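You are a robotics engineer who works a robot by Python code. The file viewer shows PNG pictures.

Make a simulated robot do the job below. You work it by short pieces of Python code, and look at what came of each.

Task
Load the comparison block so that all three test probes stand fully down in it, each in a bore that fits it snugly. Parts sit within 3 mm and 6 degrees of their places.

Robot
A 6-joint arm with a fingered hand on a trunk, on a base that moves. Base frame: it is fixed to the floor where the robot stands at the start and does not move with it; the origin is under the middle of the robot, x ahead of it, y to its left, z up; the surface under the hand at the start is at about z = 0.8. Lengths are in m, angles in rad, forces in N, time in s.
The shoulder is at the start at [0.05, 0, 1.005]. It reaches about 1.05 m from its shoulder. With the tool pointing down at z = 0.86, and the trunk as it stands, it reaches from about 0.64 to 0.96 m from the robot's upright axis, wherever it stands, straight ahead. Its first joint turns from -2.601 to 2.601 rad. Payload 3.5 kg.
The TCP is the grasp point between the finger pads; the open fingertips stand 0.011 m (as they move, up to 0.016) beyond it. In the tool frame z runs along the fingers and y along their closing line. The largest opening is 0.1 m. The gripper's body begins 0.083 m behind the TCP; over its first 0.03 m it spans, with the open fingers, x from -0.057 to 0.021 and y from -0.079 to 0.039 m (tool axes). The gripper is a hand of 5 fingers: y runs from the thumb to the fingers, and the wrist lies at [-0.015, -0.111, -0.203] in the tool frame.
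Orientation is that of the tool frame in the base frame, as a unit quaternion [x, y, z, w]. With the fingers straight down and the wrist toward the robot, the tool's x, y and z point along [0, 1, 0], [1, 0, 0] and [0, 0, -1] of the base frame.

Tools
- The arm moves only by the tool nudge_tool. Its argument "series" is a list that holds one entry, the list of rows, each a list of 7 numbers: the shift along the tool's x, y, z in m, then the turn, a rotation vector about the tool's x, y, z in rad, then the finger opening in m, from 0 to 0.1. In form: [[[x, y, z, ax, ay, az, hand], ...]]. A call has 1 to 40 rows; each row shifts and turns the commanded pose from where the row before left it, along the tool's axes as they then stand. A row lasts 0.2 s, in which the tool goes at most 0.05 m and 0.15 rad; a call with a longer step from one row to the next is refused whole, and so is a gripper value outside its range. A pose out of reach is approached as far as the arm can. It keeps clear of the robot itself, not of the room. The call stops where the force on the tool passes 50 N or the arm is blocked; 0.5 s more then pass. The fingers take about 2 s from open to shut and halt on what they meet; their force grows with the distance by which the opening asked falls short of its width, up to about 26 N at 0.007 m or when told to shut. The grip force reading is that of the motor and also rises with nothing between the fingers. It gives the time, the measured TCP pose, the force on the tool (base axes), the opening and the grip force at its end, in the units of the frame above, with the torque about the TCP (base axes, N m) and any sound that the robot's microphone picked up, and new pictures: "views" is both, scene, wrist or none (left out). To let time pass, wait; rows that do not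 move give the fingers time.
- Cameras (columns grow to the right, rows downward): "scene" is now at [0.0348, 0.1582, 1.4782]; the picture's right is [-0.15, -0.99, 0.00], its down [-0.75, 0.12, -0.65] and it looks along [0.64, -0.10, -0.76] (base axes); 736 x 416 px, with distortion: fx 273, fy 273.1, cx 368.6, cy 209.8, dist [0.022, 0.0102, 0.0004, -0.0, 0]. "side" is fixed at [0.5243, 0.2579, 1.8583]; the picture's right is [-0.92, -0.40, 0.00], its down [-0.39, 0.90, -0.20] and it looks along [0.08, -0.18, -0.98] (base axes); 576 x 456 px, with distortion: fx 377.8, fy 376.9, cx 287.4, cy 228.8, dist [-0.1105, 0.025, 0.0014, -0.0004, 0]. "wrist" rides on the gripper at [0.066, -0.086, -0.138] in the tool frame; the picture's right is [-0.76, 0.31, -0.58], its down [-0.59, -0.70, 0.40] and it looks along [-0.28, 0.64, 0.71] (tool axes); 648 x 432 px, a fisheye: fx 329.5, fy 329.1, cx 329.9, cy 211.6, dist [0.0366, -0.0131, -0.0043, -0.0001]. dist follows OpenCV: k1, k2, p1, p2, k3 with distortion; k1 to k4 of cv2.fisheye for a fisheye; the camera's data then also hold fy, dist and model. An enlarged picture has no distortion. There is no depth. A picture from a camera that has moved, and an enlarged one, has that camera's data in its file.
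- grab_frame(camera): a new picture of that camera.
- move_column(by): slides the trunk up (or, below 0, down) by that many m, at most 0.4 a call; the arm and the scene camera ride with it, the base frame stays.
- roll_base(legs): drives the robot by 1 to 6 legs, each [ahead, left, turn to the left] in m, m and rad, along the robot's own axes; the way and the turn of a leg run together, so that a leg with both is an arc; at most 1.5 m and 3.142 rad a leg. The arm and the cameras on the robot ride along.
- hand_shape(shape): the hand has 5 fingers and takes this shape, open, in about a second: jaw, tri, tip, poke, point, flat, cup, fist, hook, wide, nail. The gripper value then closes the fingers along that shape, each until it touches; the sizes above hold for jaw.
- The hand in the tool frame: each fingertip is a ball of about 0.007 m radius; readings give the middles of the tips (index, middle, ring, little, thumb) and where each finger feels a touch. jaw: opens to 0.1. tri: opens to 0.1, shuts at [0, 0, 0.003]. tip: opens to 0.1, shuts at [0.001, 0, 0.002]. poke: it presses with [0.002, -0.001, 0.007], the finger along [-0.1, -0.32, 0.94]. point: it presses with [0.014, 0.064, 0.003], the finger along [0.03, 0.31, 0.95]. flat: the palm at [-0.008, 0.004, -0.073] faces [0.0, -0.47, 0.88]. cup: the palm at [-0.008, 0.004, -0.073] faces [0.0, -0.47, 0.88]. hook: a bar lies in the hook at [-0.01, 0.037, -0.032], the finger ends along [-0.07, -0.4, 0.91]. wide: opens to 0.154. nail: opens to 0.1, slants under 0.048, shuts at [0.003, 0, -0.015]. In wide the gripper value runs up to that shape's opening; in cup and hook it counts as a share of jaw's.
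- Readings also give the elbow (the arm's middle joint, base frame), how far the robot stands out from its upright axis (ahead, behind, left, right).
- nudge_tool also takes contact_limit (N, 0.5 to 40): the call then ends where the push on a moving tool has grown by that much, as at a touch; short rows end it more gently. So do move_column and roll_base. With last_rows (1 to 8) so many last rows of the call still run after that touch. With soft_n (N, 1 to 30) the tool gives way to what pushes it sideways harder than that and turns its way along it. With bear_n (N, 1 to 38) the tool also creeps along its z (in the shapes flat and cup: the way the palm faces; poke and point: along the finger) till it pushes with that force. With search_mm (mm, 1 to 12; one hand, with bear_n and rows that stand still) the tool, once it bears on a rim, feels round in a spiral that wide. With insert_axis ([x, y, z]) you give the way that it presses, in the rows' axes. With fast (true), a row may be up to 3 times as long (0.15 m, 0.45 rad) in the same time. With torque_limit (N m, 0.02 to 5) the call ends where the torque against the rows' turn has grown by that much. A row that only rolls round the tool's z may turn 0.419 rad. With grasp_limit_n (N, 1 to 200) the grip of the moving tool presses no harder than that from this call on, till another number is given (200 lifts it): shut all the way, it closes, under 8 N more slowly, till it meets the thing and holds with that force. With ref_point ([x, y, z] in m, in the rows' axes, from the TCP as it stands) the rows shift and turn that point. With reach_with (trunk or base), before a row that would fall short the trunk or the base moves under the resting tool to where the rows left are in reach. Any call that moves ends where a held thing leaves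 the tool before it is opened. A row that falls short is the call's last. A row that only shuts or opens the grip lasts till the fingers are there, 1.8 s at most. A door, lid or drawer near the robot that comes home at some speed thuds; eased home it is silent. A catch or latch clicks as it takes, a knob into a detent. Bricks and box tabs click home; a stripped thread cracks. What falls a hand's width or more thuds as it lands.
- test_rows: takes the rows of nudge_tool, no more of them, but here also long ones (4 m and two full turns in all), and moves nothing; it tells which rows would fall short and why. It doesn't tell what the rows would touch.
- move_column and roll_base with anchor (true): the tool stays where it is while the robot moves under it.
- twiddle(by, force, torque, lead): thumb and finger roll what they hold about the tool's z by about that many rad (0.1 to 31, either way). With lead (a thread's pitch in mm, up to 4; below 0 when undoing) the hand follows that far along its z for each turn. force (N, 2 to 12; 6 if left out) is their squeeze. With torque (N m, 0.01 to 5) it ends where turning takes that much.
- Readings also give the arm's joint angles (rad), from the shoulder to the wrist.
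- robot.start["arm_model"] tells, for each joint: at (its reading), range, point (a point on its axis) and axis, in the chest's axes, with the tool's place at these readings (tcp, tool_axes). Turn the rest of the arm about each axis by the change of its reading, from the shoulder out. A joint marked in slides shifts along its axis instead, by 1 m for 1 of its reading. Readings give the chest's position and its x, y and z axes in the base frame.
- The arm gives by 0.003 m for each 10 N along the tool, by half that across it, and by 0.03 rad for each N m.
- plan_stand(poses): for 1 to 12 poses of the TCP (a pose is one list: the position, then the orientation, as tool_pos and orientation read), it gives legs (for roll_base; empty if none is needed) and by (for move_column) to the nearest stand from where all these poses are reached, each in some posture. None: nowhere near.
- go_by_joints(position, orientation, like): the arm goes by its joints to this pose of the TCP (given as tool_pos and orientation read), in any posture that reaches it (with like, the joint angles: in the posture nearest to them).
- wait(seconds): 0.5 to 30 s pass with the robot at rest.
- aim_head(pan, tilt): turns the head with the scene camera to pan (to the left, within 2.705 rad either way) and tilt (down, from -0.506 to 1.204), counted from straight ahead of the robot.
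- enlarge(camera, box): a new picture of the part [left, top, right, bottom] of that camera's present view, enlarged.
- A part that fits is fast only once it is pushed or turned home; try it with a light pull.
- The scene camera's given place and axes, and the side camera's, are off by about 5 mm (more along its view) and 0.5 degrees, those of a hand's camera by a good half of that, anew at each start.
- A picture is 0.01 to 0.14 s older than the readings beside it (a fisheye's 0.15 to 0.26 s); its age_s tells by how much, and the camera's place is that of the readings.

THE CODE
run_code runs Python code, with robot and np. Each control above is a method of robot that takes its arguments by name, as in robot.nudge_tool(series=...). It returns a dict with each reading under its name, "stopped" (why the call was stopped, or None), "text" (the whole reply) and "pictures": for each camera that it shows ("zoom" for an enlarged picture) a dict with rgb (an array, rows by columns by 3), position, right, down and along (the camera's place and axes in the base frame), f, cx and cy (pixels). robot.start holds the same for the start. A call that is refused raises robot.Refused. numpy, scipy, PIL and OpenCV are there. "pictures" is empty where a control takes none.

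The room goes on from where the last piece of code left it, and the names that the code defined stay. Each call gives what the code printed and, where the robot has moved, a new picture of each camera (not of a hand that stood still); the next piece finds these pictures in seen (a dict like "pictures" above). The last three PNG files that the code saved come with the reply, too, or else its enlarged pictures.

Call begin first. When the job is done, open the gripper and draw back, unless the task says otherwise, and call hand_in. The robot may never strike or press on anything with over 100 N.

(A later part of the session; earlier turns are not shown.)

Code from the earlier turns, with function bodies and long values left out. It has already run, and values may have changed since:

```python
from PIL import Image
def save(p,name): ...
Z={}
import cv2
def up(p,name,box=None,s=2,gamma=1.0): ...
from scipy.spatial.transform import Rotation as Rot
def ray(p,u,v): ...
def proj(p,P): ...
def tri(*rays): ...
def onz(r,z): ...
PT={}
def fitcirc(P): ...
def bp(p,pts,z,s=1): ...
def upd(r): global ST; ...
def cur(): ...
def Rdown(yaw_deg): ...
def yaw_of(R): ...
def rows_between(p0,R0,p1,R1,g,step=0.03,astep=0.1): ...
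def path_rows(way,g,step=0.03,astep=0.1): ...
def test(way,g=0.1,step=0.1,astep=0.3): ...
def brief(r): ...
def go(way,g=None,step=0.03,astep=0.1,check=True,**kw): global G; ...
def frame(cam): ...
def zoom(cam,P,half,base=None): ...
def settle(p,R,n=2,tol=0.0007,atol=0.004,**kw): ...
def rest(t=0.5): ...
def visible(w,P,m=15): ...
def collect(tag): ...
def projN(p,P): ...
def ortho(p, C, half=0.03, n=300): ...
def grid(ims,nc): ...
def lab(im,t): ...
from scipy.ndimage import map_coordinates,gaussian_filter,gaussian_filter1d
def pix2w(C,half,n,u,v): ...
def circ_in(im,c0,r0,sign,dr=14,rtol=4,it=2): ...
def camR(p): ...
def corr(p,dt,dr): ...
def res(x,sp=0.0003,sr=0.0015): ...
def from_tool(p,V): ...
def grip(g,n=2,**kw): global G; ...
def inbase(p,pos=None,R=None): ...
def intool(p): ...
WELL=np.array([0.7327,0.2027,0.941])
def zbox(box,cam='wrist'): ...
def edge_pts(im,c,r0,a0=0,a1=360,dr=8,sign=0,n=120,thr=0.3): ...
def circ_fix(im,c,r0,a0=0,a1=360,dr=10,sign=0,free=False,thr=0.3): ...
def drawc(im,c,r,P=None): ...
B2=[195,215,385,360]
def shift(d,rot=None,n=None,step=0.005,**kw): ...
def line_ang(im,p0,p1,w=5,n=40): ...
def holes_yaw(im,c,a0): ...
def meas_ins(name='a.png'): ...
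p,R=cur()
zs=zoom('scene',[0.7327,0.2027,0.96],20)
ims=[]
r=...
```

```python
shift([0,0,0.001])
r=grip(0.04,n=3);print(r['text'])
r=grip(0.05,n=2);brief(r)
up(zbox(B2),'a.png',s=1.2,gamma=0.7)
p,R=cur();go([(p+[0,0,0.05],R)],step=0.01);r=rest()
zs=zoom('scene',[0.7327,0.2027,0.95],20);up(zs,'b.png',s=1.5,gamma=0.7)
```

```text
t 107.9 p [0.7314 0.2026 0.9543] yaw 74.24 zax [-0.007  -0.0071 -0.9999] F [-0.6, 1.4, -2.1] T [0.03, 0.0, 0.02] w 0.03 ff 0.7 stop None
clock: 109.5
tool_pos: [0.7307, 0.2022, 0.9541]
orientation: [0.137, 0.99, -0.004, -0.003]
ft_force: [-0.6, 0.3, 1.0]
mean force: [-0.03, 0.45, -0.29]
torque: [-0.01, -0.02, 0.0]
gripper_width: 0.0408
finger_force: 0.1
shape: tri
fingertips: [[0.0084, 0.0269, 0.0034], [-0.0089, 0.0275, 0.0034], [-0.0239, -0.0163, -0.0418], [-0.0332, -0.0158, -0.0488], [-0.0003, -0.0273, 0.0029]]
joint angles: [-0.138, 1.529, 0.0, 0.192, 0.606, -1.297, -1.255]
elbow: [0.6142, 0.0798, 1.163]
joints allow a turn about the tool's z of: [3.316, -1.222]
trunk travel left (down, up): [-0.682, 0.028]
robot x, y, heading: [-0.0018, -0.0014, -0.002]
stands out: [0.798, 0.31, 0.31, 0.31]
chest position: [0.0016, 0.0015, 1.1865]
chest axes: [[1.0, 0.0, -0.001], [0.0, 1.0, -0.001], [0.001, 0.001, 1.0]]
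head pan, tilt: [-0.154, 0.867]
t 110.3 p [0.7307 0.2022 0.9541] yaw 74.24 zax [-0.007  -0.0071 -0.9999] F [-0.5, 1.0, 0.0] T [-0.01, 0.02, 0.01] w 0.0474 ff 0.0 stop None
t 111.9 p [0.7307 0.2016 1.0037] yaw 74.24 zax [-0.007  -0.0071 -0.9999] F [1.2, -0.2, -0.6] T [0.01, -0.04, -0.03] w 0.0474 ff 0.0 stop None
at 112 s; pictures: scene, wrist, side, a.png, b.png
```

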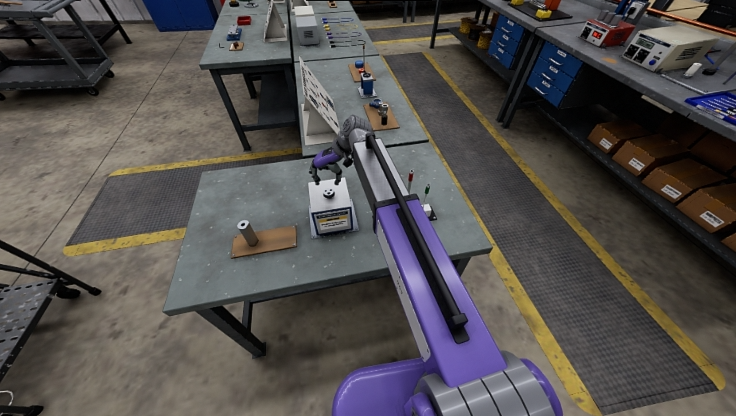

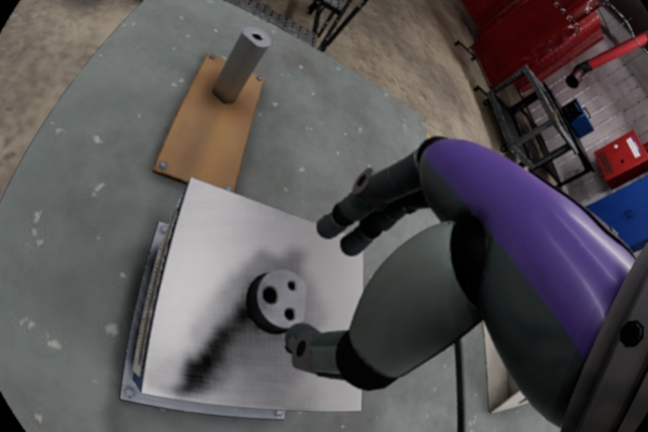

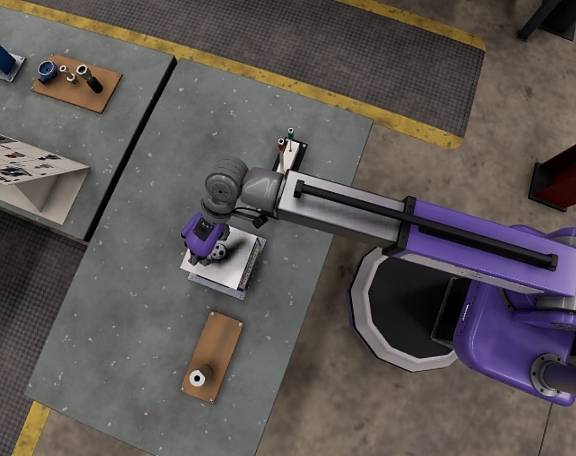

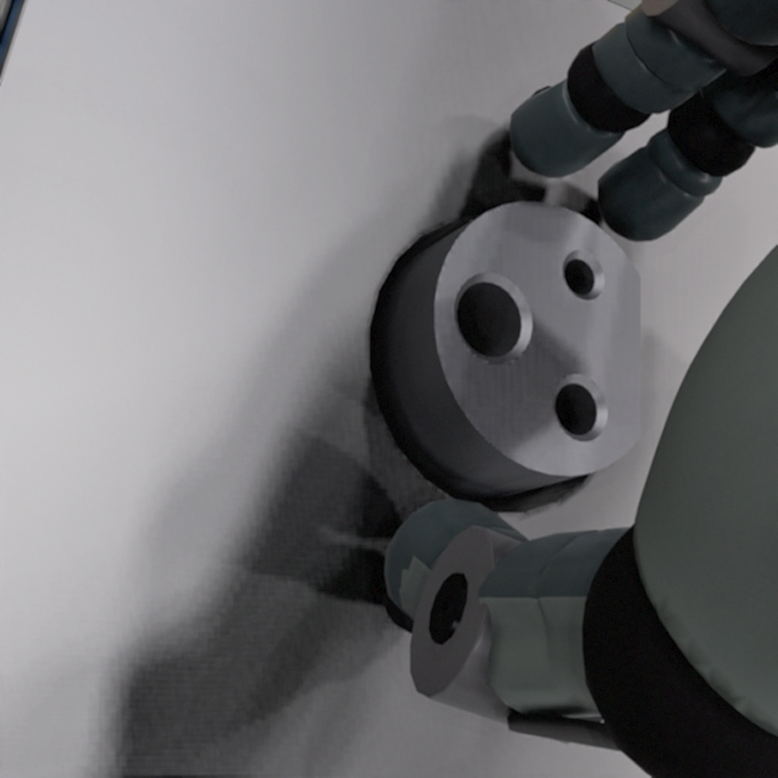

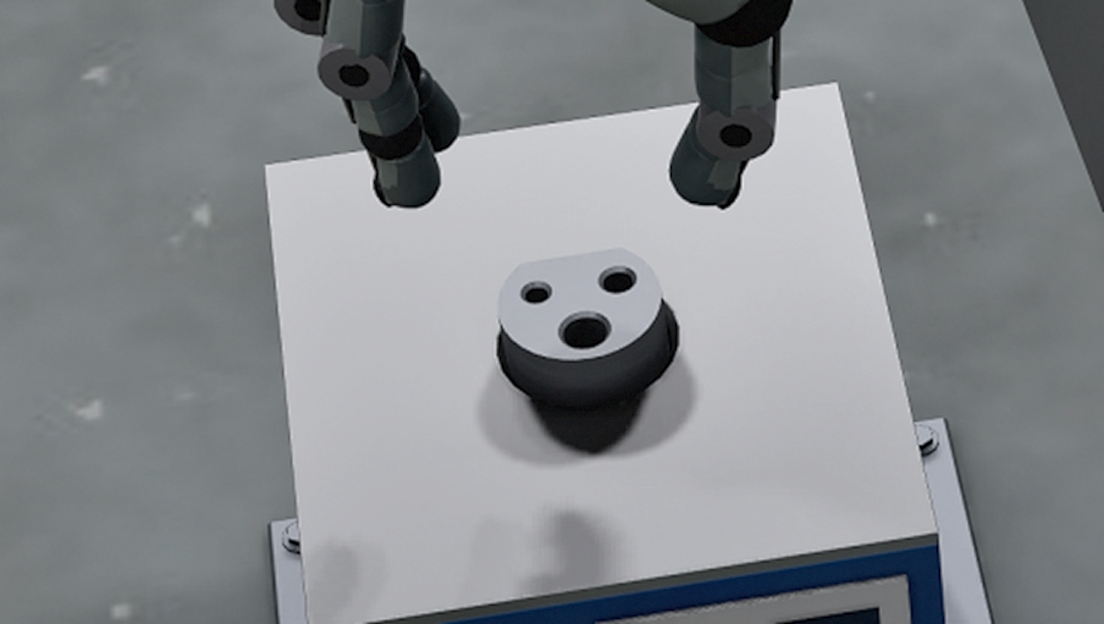

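```python
def ins_height(name=None):
    w=frame('wrist');z=zoom('wrist',WELL+[0,0,0.01],42,w);zb=inbase(z);ims=[]
    im=ortho(zb,WELL);c,r3,P=circ_fix(im,(150,150),105.5,-20,130,dr=10,sign=1);Wc=pix2w(WELL,0.03,300,*c);ims.append(drawc(im,c,r3,P))
    Ct=np.array([*Wc[:2],WELL[2]+0.015]);im=ortho(zb,Ct);c,rr,P=circ_fix(im,(150,150),94,-30,190,dr=10,sign=-1);T=pix2w(Ct,0.03,300,*c);o=drawc(im,c,rr,P)
    a2,H=holes_yaw(im,c,3.5)
    for h,hr,P in H.values(): cv2.circle(o,(int(h[0]*16),int(h[1]*16)),int(hr*16),(255,0,0),1,cv2.LINE_AA,4)
    ims.append(o)
    P,e=tri((zb['position'],(T-zb['position'])/np.linalg.norm(T-zb['position'])),(Wc,np.array([0,0,1.])))
    print('well',Wc,'top',T,'axis fit',P,e,'yaw',a2)
    if name: up({'rgb':grid(ims,2)},name,s=1.5)
ins_height('a.png')
SB=[300,172,360,206];s0=zbox(SB,'scene')
r=grip(0.004,n=2,grasp_limit_n=26);print(r['fingertips'])
p,R=cur();go([([0.7325,0.2030,0.975],R)],step=0.01,contact_limit=5)
p,R=cur();r=go([([0.7325,0.2030,0.955],R)],step=0.0015,contact_limit=10);r=rest();print(r['text'].split('joint angles')[0])
p,R=cur();go([([0.7310,0.2020,1.004],R)],step=0.01);r=grip(0.05)
s1=zbox(SB,'scene');ins_height()
up({'rgb':np.hstack([s0['rgb'],s1['rgb']])},'b.png',s=1.2,gamma=0.7)
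```

```text
well [0.7326 0.2021 0.941 ] top [0.7323 0.2024 0.956 ] axis fit [0.7325 0.2023 0.9558] [0.00023576266437385125, 0.00023576266437389768] yaw 4.060008289464496
[[0.0088, 0.0096, 0.0032], [-0.0093, 0.0084, 0.0034], [-0.0239, -0.0163, -0.0418], [-0.0333, -0.0151, -0.0487], [0.0003, -0.0102, 0.0023]]
t 116.6 p [0.7321 0.2035 0.9749] yaw 74.24 zax [-0.007  -0.0071 -0.9999] F [0.4, -0.3, 0.6] T [0.02, 0.04, 0.0] w 0.0049 ff 0.1 stop None
t 119.5 p [0.7333 0.2041 0.9658] yaw 74.24 zax [-0.007  -0.0071 -0.9999] F [0.0, 0.1, 2.6] T [-0.03, -0.04, 0.02] w 0.004 ff 0.0 stop stopped in row 12: the force on the tool changed by as much as was asked; the commanded pose now lies on the row's line, as far along as the tool got
clock: 120.0
tool_pos: [0.7325, 0.2045, 0.9661]
orientation: [0.139, 0.99, -0.002, -0.003]
ft_force: [-0.1, -0.6, 5.0]
mean force: [0.84, -0.14, 3.11]
torque: [-0.07, 0.01, 0.0]
gripper_width: 0.0037
finger_force: 0.1
shape: tri
fingertips: [[0.0089, 0.0097, 0.0028], [-0.0091, 0.0089, 0.0043], [-0.0239, -0.0163, -0.0418], [-0.0333, -0.0151, -0.0487], [0.0001, -0.0102, 0.0033]]
touch: [-, -, -, -, [0.0027, -0.0127, 0.0129]]

t 121.1 p [0.7299 0.2024 1.0032] yaw 74.26 zax [-0.0068 -0.0051 -1.    ] F [-0.3, -0.1, 0.5] T [0.02, 0.0, -0.02] w 0.0045 ff 0.0 stop None
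well [0.7318 0.2035 0.941 ] top [0.7313 0.2036 0.956 ] axis fit [0.7317 0.2036 0.9555] [0.00018167601295793458, 0.000181676012957875] yaw 3.8627713954629654
at 123 s; pictures: scene, wrist, side, a.png, b.png
```

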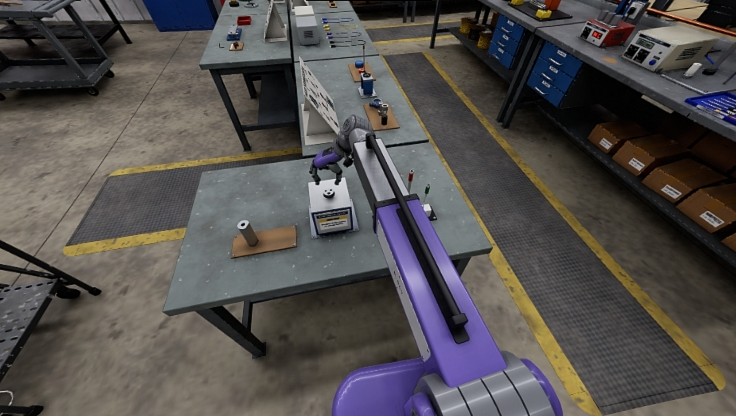

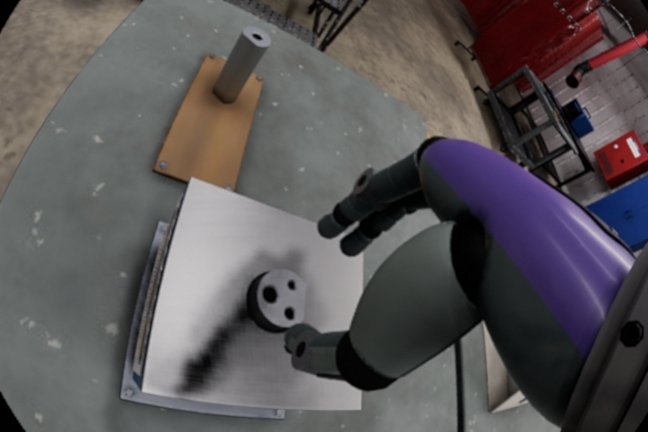

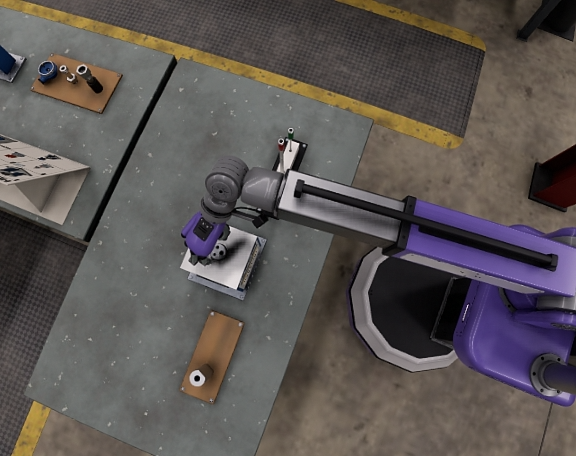

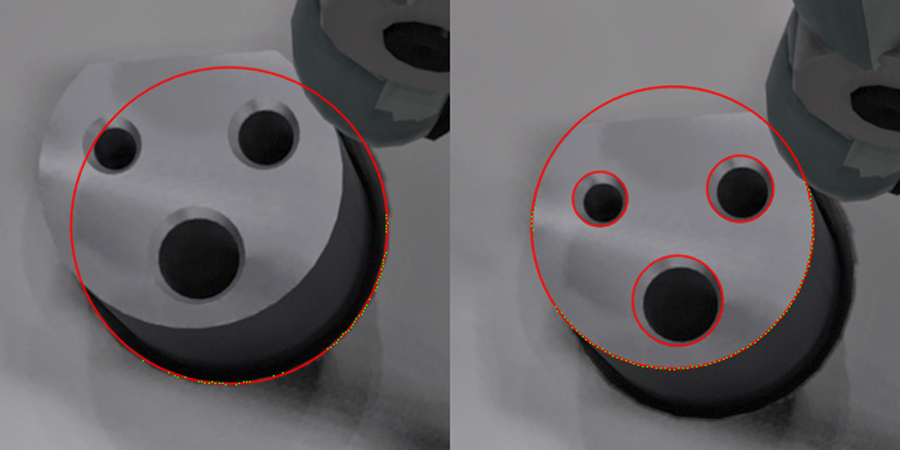

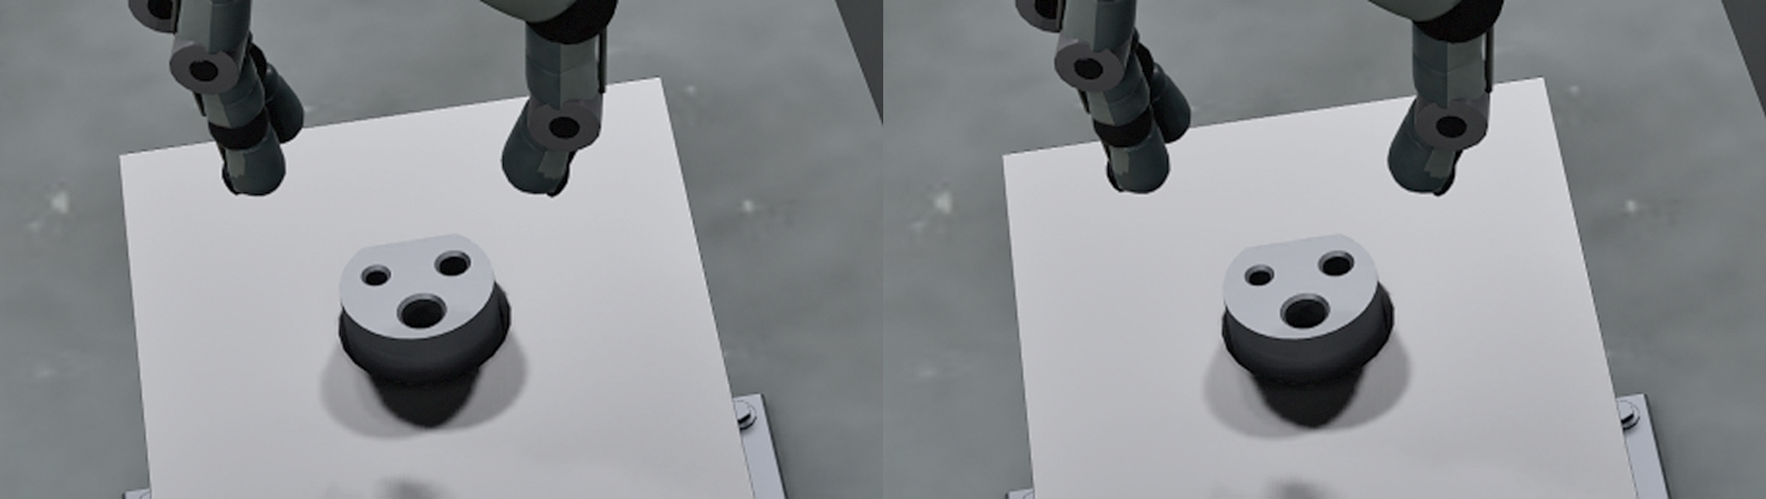

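```python
PV=[]
def collect_p(tag):
    r=rest();w=frame('wrist');V={'tag':tag,'p':np.array(r['tool_pos']),'q':np.array(r['orientation']),'w':w}
    for k in['ytop','rtop','gtop','yhole','rhole','ghole']:
        if visible(w,PT[k],30): V[k]=zoom('wrist',PT[k],32,w)
    PV.append(V);print([k for k in V if k not in('tag','p','q','w')])
go([([0.731,0.202,1.12],Rdown(74))])
go([([0.72,0.05,1.13],Rdown(20)),([0.70,-0.05,1.13],Rdown(-30))]);collect_p('a')
go([([0.70,-0.12,1.13],Rdown(0))]);collect_p('b')
go([([0.70,-0.15,1.12],Rdown(35))]);collect_p('c')
Image.fromarray(grid([V['w']['rgb'] for V in PV],2)).save('a.png')
ims=[]
for V in PV:
    for k in['ytop','rtop','gtop','yhole','rhole','ghole']:
        ims.append(lab(ortho(inbase(V[k],V['p'],Rot.from_quat(V['q'])),PT[k],0.015,300),V['tag']+k) if k in V else np.zeros((300,300,3),np.uint8))
Image.fromarray(grid(ims,6)).save('b.png')
```

```text
t 123.9 p [0.7308 0.2005 1.1176] yaw 74.13 zax [ 0.0042  0.0014 -1.    ] F [-0.3, -0.9, -0.2] T [0.03, 0.0, 0.02] w 0.0479 ff 0.1 stop None
t 128.2 p [ 0.6994 -0.0488  1.1326] yaw -30.10 zax [ 0.  0. -1.] F [0.6, -0.1, -0.7] T [0.0, 0.0, 0.0] w 0.0479 ff 0.1 stop None
['ytop', 'rtop', 'gtop', 'yhole', 'rhole', 'ghole']
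t 131.1 p [ 0.7008 -0.1167  1.128 ] yaw -0.40 zax [ 0.0014  0.0014 -1.    ] F [-0.9, -0.2, -0.1] T [0.03, -0.04, -0.01] w 0.0479 ff 0.1 stop None
['ytop', 'rtop', 'gtop', 'yhole', 'rhole', 'ghole']
t 133.5 p [ 0.6987 -0.1515  1.119 ] yaw 35.49 zax [ 0.0053 -0.0027 -1.    ] F [-0.4, 0.5, -0.2] T [-0.02, 0.04, -0.03] w 0.0479 ff 0.0 stop None
['ytop', 'rtop', 'gtop', 'yhole', 'rhole', 'ghole']
at 134 s; pictures: scene, wrist, side, a.png, b.png
```

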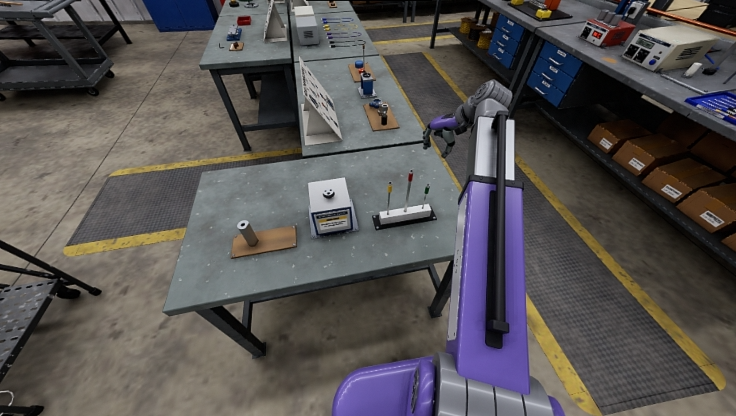

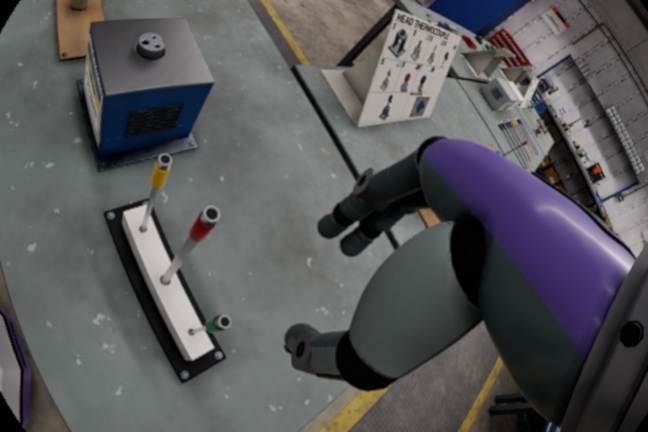

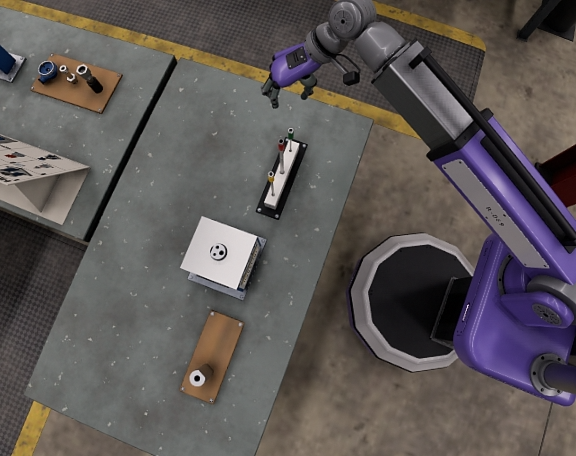

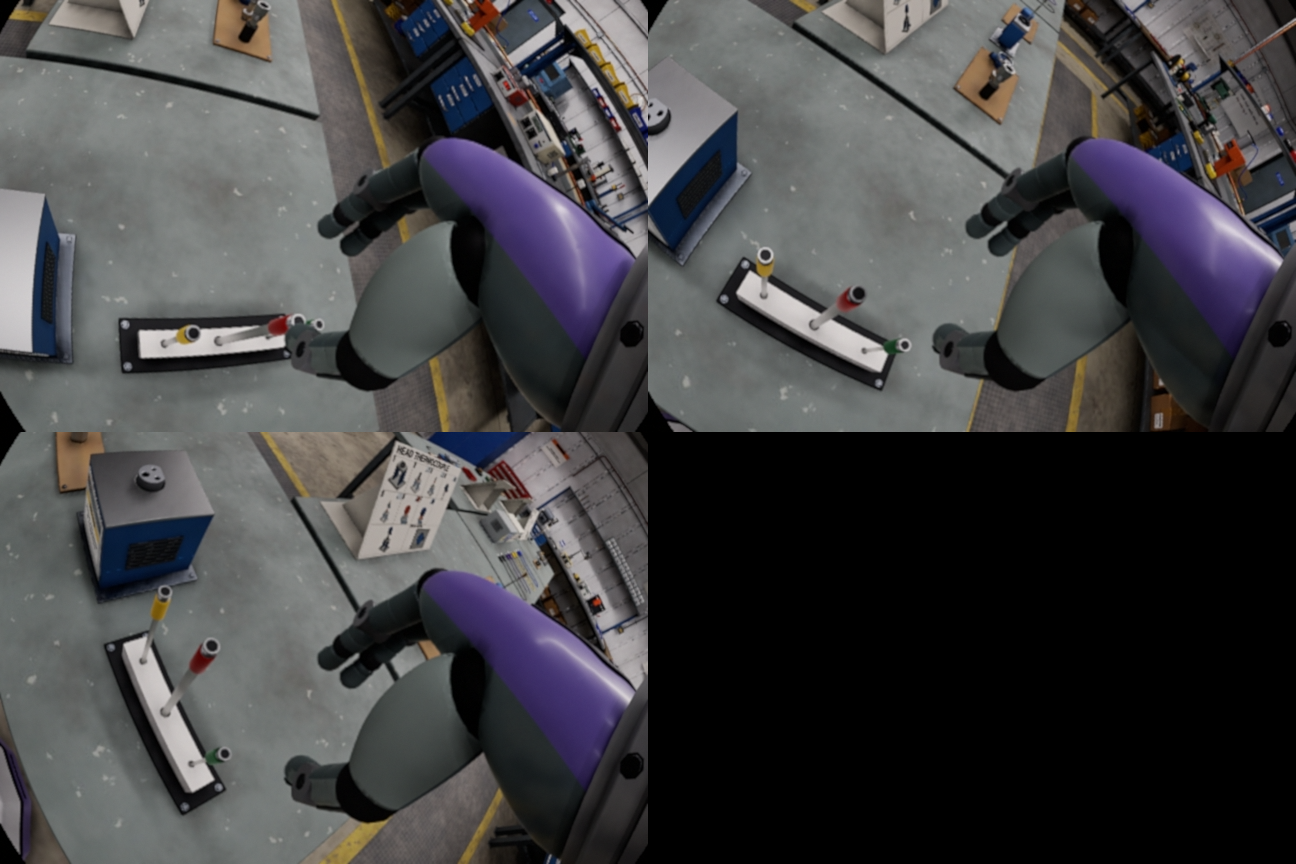

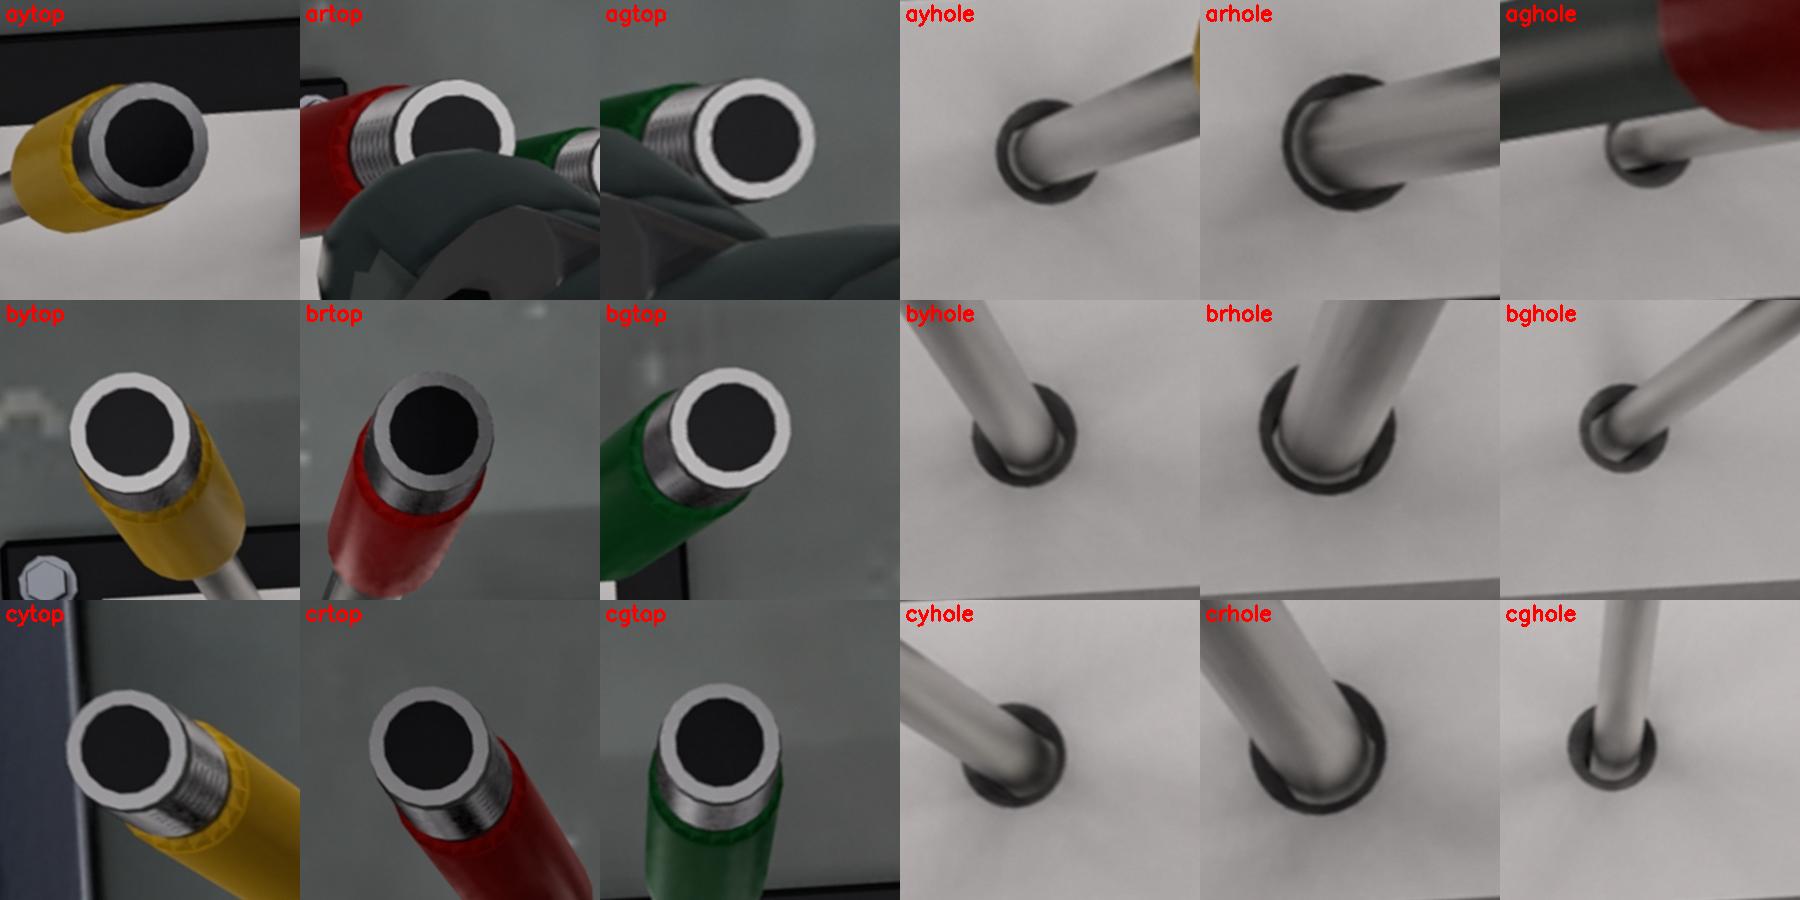

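```python
cs={'ytop':[(148,143),(130,132),(126,149)],'rtop':[(156,139),(134,131),(129,145)],'gtop':[(154,138),(130,127),(119,143)],'yhole':[(148,151),(125,135),(114,155)],'rhole':[(150,142),(127,127),(118,146)],'ghole':[(149,143),(124,128),(112,146)]}
PP={}
for k,v in cs.items():
    PP[k]=np.mean([pix2w(PT[k],0.015,300,*uv) for uv in v],0)
    rays=[]
    for V,uv in zip(PV,v):
        o=inbase(V[k],V['p'],Rot.from_quat(V['q']))['position'];d=pix2w(PT[k],0.015,300,*uv)-o;rays.append((o,d/np.linalg.norm(d)))
    print(k,PP[k],tri(*rays))
def see_top(C,name=None):
    w=frame('wrist');z=zoom('wrist',C,30,w);zb=inbase(z);im=ortho(zb,C,0.015,300)
    g=gaussian_filter(im.astype(float).mean(2),2);k=np.zeros((141,141));yy,xx=np.mgrid[-70:71,-70:71];rr=np.hypot(xx,yy)
    k[(rr>47)&(rr<57)]=1;k/=k.sum();m=(rr<41).astype(float);k-=m/m.sum()
    sc=cv2.filter2D(g,-1,k)[90:210,90:210];v,u=np.unravel_index(sc.argmax(),sc.shape)
    c,rad,P=circ_fix(im,(u+90,v+90),44,dr=5,sign=1,free=True);T=pix2w(C,0.015,300,*c)
    p,R=cur();print('top',T,'r',round(rad*.1,2),'in tool',R.inv().apply(T-p))
    if name: Image.fromarray(drawc(im,c,rad,P)).save(name)
    return T
r=grip(0.036)
OFF=np.array([-0.0004,0.0018,0])
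R=Rdown(0);T=PP['gtop']
go([([T[0]-0.002,T[1],1.10],R)]);go([(T-R.apply(OFF)+[0,0,0.022],R)],step=0.012,contact_limit=4);r=rest();brief(r);print(r['fingertips'])
T=see_top(PP['gtop'],'a.png')
up(zoom('scene',PP['gtop'],35),'b.png',s=1.4,gamma=0.7)
```

```text
ytop [ 0.6842 -0.0105  1.0114] (array([ 0.6836, -0.0109,  1.0139]), [0.0004290579472585431, 0.0009162161135514208, 0.0010519850687312267])
rtop [ 0.6886 -0.0808  1.0511] (array([ 0.6879, -0.0803,  1.0535]), [0.0006171949833164988, 0.0007788944253400186, 0.0009971920814369158])
gtop [ 0.6947 -0.1528  0.9701] (array([ 0.6937, -0.1512,  0.9745]), [0.0006026157385796004, 0.0008685320298865909, 0.0011468810858997385])
yhole [ 0.6845 -0.01    0.8445] (array([ 0.6836, -0.0106,  0.851 ]), [0.00042461731927922086, 0.0011453548672725553, 0.0012730321740776587])
rhole [ 0.6887 -0.0802  0.845 ] (array([ 0.6878, -0.0797,  0.8511]), [0.0004646787521339036, 0.001116716455956289, 0.0012083385639224023])
ghole [ 0.693  -0.1505  0.8444] (array([ 0.6919, -0.1488,  0.8514]), [0.0004992203588227209, 0.001062395398928023, 0.0012107878833004222])
t 137.2 p [ 0.6931 -0.1537  1.1004] yaw -0.08 zax [ 0.0042  0.0071 -1.    ] F [0.1, -1.3, 0.5] T [-0.01, 0.05, 0.01] w 0.0356 ff 0.1 stop None
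t 142.0 p [ 0.6929 -0.1504  0.9919] yaw -0.16 zax [-0.0014 -0.0071 -1.    ] F [0.4, 0.0, -1.2] T [0.01, 0.01, 0.0] w 0.0356 ff 0.1 stop None
t 142.5 p [ 0.693  -0.1505  0.9921] yaw -0.16 zax [-0.0014 -0.0071 -1.    ] F [-0.2, 0.1, 0.0] T [-0.01, -0.02, 0.02] w 0.0356 ff 0.1 stop None
[[0.0093, 0.0251, 0.0045], [-0.008, 0.0252, 0.0042], [-0.0239, -0.0163, -0.0418], [-0.0341, -0.0158, -0.049], [-0.0005, -0.0262, 0.0029]]
top [ 0.6969 -0.1522  0.9701] r 4.79 in tool [-0.0016  0.0039  0.022 ]
at 143 s; pictures: scene, wrist, side, a.png, b.png
```

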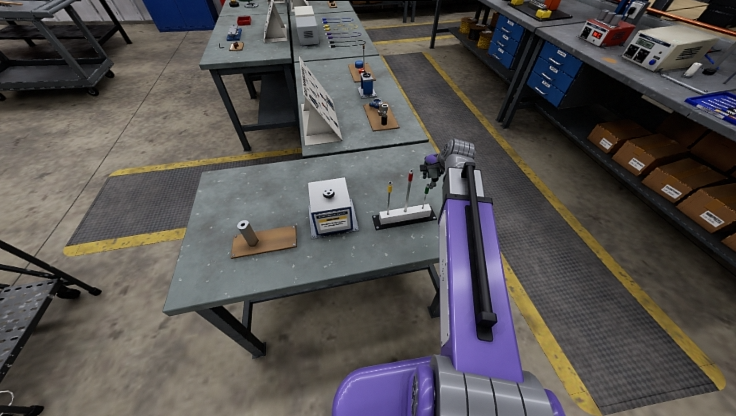

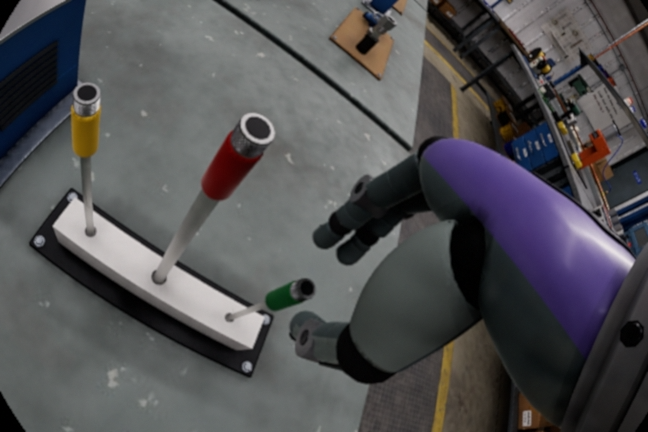

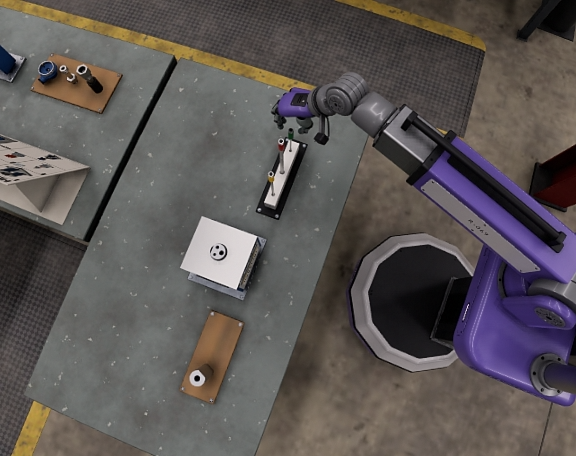

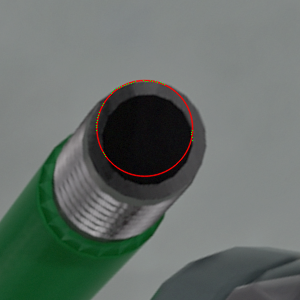

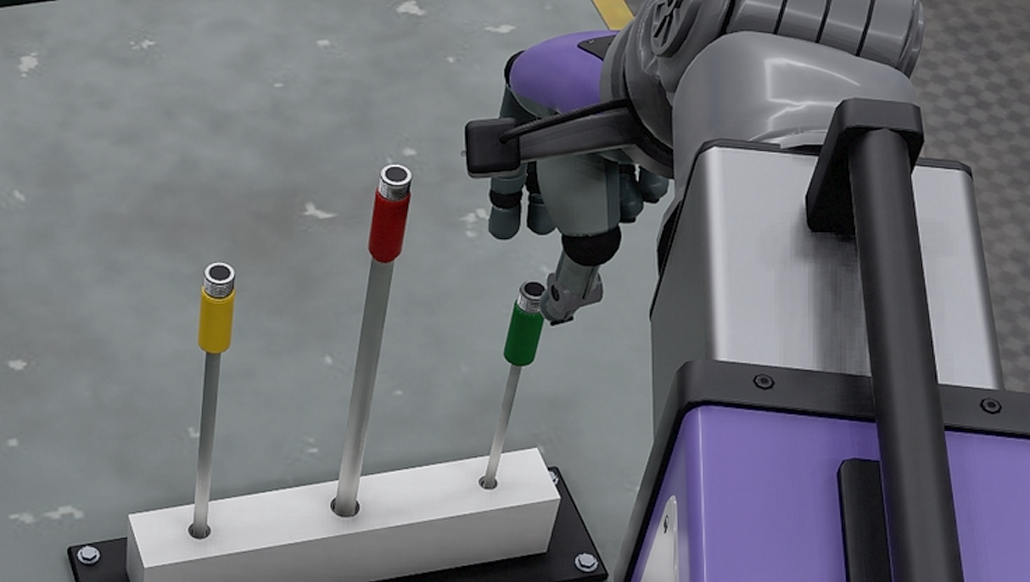

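```python
def dark_disc(im,r0,c0=(150,150),win=70):
    g=gaussian_filter(im.astype(float).max(2),1.5);best=None
    for th in range(14,90,3):
        m=(g<th).astype(np.uint8);m=cv2.morphologyEx(m,cv2.MORPH_OPEN,cv2.getStructuringElement(cv2.MORPH_ELLIPSE,(int(r0*0.6)|1,)*2))
        for cn in cv2.findContours(m,cv2.RETR_EXTERNAL,cv2.CHAIN_APPROX_NONE)[0]:
            P=cn[:,0].astype(float)
            if len(P)<20: continue
            c,r=fitcirc(P);e=np.std(np.linalg.norm(P-c,axis=1))+0.3*abs(r-r0)
            if np.linalg.norm(c-c0)<win and (best is None or e<best[0]): best=(e,c,r)
    return best
def see_top(C,name=None):
    w=frame('wrist');z=zoom('wrist',C,30,w);zb=inbase(z);im=ortho(zb,C,0.015,300)
    e,c,rad=dark_disc(im,44);T=pix2w(C,0.015,300,*c)
    p,R=cur();print('top',T,'r',round(rad*.1,2),'err',round(e,2),'in tool',R.inv().apply(T-p))
    if name: Image.fromarray(drawc(im,c,rad)).save(name)
    return T
R=Rdown(0)
go([([0.6932,-0.1516,0.956],R)],step=0.006,contact_limit=3);r=rest();brief(r);print(r['fingertips'])
T=see_top(np.array([0.6952,-0.1523,0.9705]),'a.png')
B3=[200,225,370,345];Z['gpre']=zbox(B3);up(Z['gpre'],'b.png',s=1.4,gamma=0.7)
```

```text
t 144.5 p [ 0.6944 -0.1528  0.9563] yaw -0.00 zax [-0.0014 -0.0014 -1.    ] F [0.4, 0.4, 0.8] T [0.03, -0.01, 0.01] w 0.0356 ff 0.2 stop None
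t 145.0 p [ 0.6943 -0.1529  0.9565] yaw -0.16 zax [-0.0014 -0.0014 -1.    ] F [0.4, -0.7, -0.4] T [-0.02, -0.01, 0.0] w 0.0356 ff 0.0 stop None
[[0.0093, 0.0251, 0.0045], [-0.008, 0.0252, 0.0042], [-0.0239, -0.0163, -0.0418], [-0.0341, -0.0158, -0.049], [-0.0005, -0.0262, 0.0029]]
top [ 0.6959 -0.1528  0.9705] r 4.38 err 1.01 in tool [ 0.0001  0.0015 -0.014 ]
at 145 s; pictures: scene, wrist, side, a.png, b.png
```

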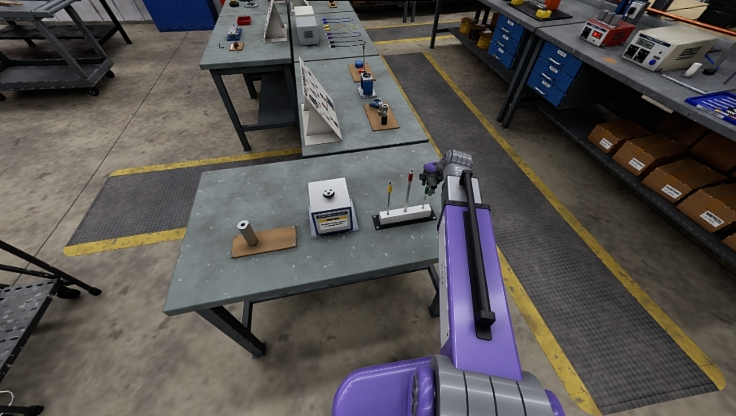

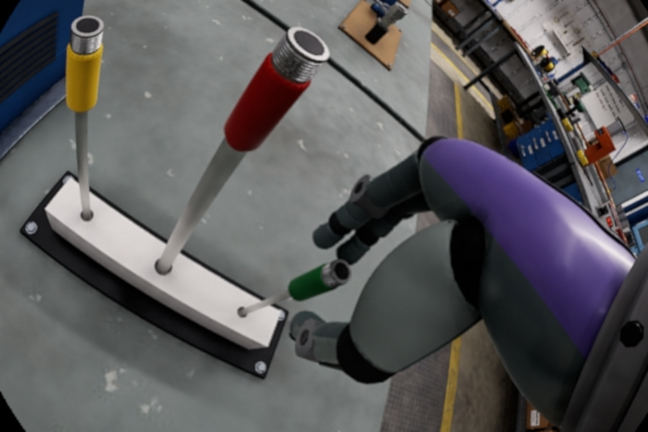

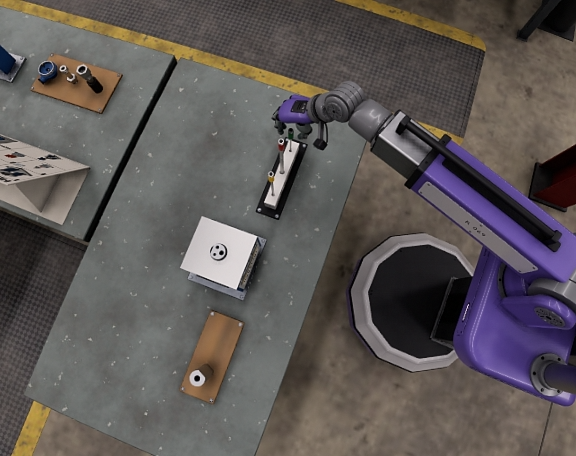

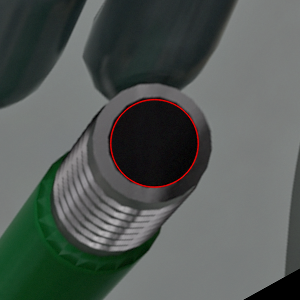

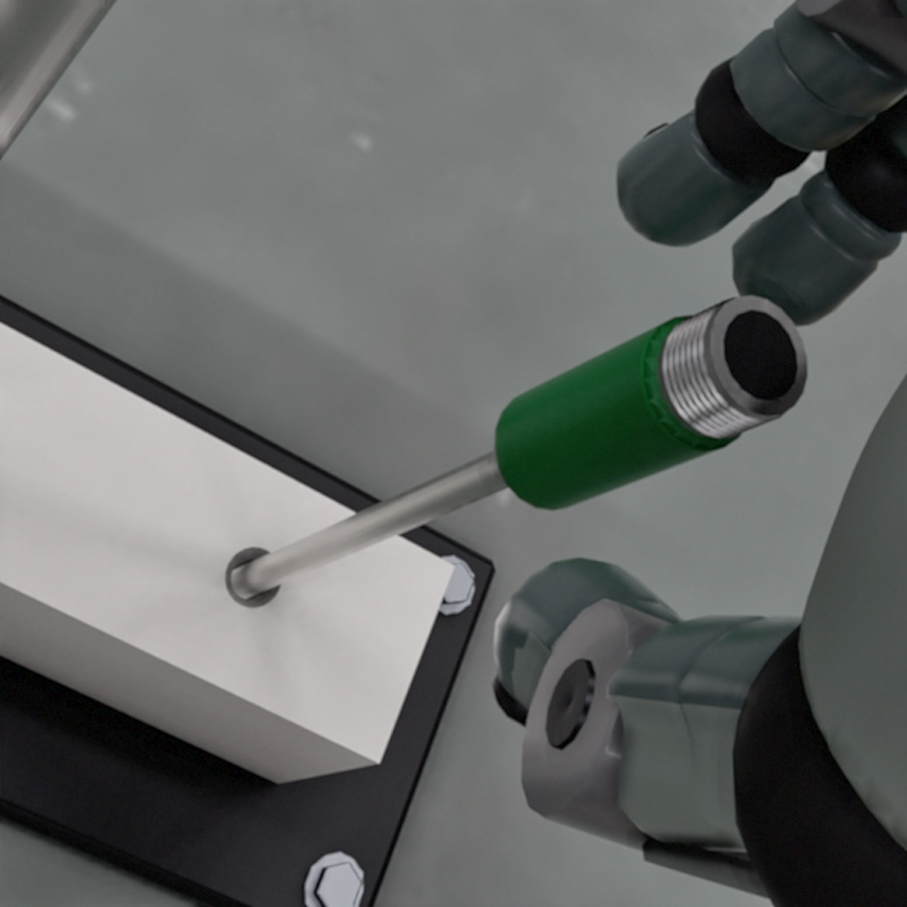

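```python
shift([0,0,-0.002])
r=grip(0.024,n=1);brief(r)
r=grip(0.0,n=4,grasp_limit_n=6);r=rest(1.0);print(r['text'].split('joint angles')[0])
Z['gheld']=zbox(B3);up(Z['gheld'],'b.png',s=1.4,gamma=0.7)
```

```text
t 145.7 p [ 0.6936 -0.1542  0.954 ] yaw -0.16 zax [-0.0014 -0.0014 -1.    ] F [0.7, 0.4, 0.4] T [-0.03, -0.02, 0.01] w 0.0356 ff 0.1 stop None
t 146.9 p [ 0.6935 -0.1542  0.954 ] yaw -0.16 zax [-0.0014 -0.0014 -1.    ] F [0.2, 0.6, 0.6] T [-0.03, 0.02, -0.02] w 0.0227 ff 0.1 stop None
clock: 149.6
tool_pos: [0.6935, -0.1542, 0.9539]
orientation: [0.707, 0.707, -0.001, 0.0]
ft_force: [0.9, -0.4, -0.2]
mean force: [-0.11, -0.03, 0.07]
torque: [0.01, 0.0, 0.0]
gripper_width: 0.0076
finger_force: 5.1
shape: tri
fingertips: [[0.0091, 0.0117, 0.0034], [-0.0091, 0.0094, 0.0043], [-0.0234, -0.0186, -0.0511], [-0.0314, -0.0166, -0.059], [-0.0001, -0.0094, 0.003]]
touch: [[0.0061, 0.0078, 0.0039], [-0.0042, 0.0056, 0.0037], -, -, [-0.0003, -0.0047, 0.0036]]
at 150 s; pictures: scene, wrist, side, b.png
```

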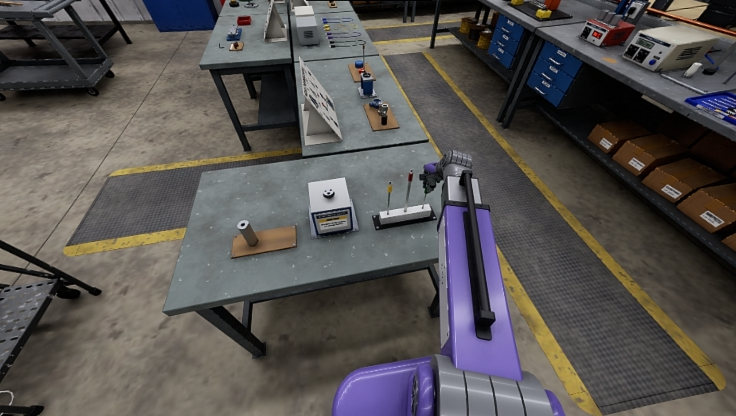

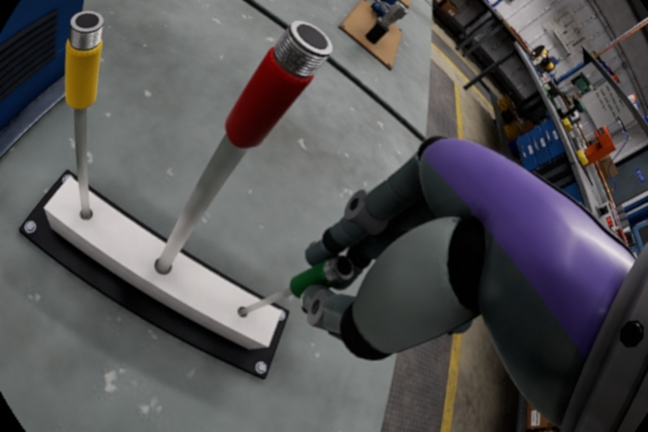

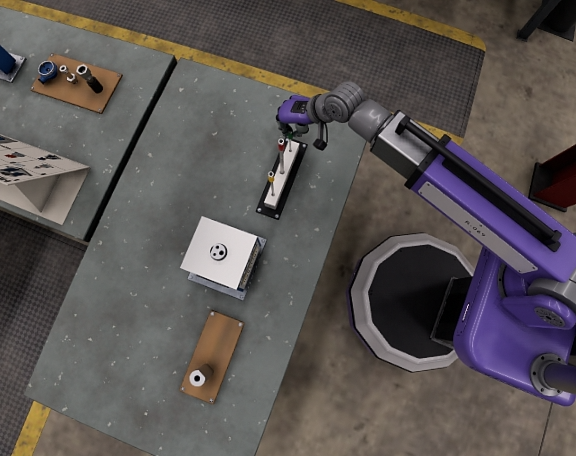

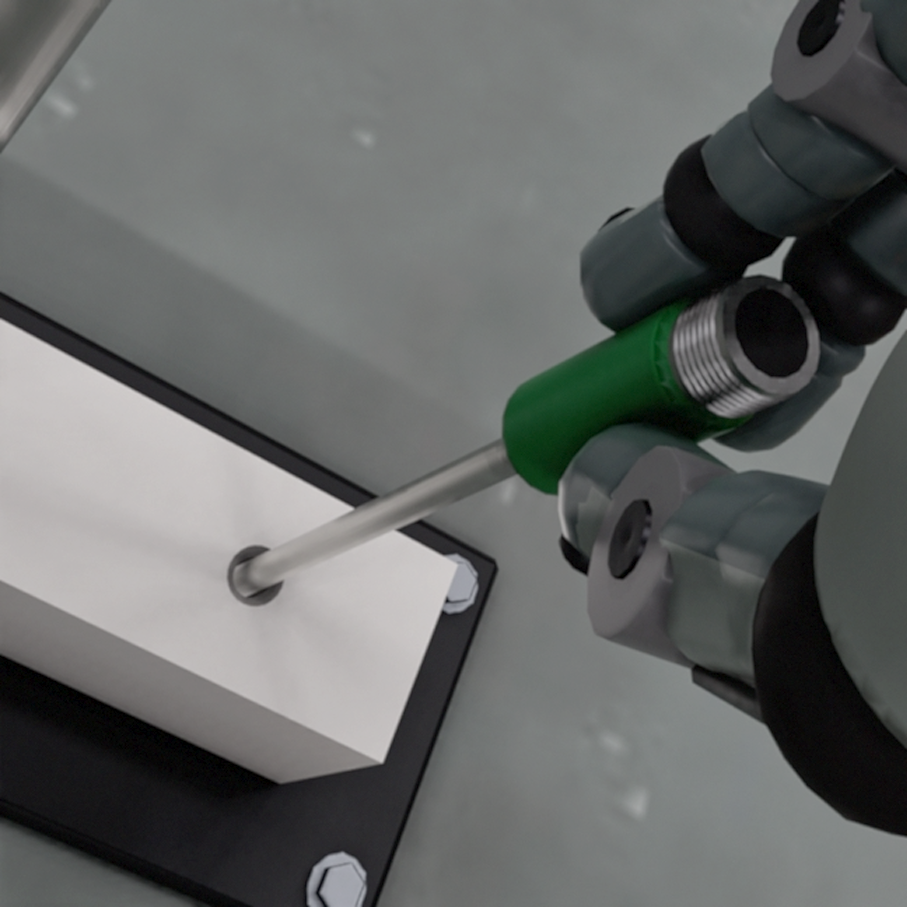

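```python
r=grip(0.0,n=3,grasp_limit_n=10);brief(r);print(r['fingertips'],r.get('touch'))
r=shift([0.0003,-0.0005,0.055],step=0.004,contact_limit=5);r=rest(1.0);print(r['text'].split('joint angles')[0])
Z['gup']=zbox(B3);up(Z['gup'],'a.png',s=1.4,gamma=0.7)
Z['gups']=zoom('scene',[0.694,-0.152,0.93],35);up(Z['gups'],'b.png',s=1.5,gamma=0.7)
```

```text
t 150.5 p [ 0.6935 -0.1542  0.9539] yaw -0.16 zax [-0.0014 -0.0014 -1.    ] F [0.7, 0.1, -0.6] T [-0.01, -0.01, 0.01] w 0.0045 ff 7.4 stop None
[[0.0091, 0.0117, 0.0034], [-0.0094, 0.0056, 0.002], [-0.0232, -0.0193, -0.0544], [-0.0313, -0.0182, -0.0629], [-0.0011, -0.0098, 0.0021]] [[0.0066, 0.0082, 0.0031], [-0.0035, 0.0052, 0.0033], None, None, [0.0011, -0.004, 0.0031]]
t 153.8 p [ 0.6931 -0.1515  1.008 ] yaw -0.16 zax [-0.0014 -0.0014 -1.    ] F [-0.5, 0.0, 0.1] T [0.02, 0.02, 0.02] w 0.0042 ff 7.2 stop None
clock: 154.8
tool_pos: [0.6932, -0.1515, 1.008]
orientation: [0.708, 0.706, -0.001, 0.0]
ft_force: [-0.2, 0.5, -0.7]
mean force: [-0.35, 0.28, -0.5]
torque: [-0.02, 0.01, -0.01]
gripper_width: 0.0042
finger_force: 6.6
shape: tri
fingertips: [[0.0099, 0.011, 0.0031], [-0.01, 0.0063, 0.003], [-0.0232, -0.0193, -0.0544], [-0.0313, -0.0182, -0.0629], [0.0004, -0.0105, 0.0033]]
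touch: [[0.0071, 0.0074, 0.0024], [-0.0038, 0.0057, 0.0029], -, -, [0.001, -0.0034, 0.0024]]
at 155 s; pictures: scene, wrist, side, a.png, b.png
```

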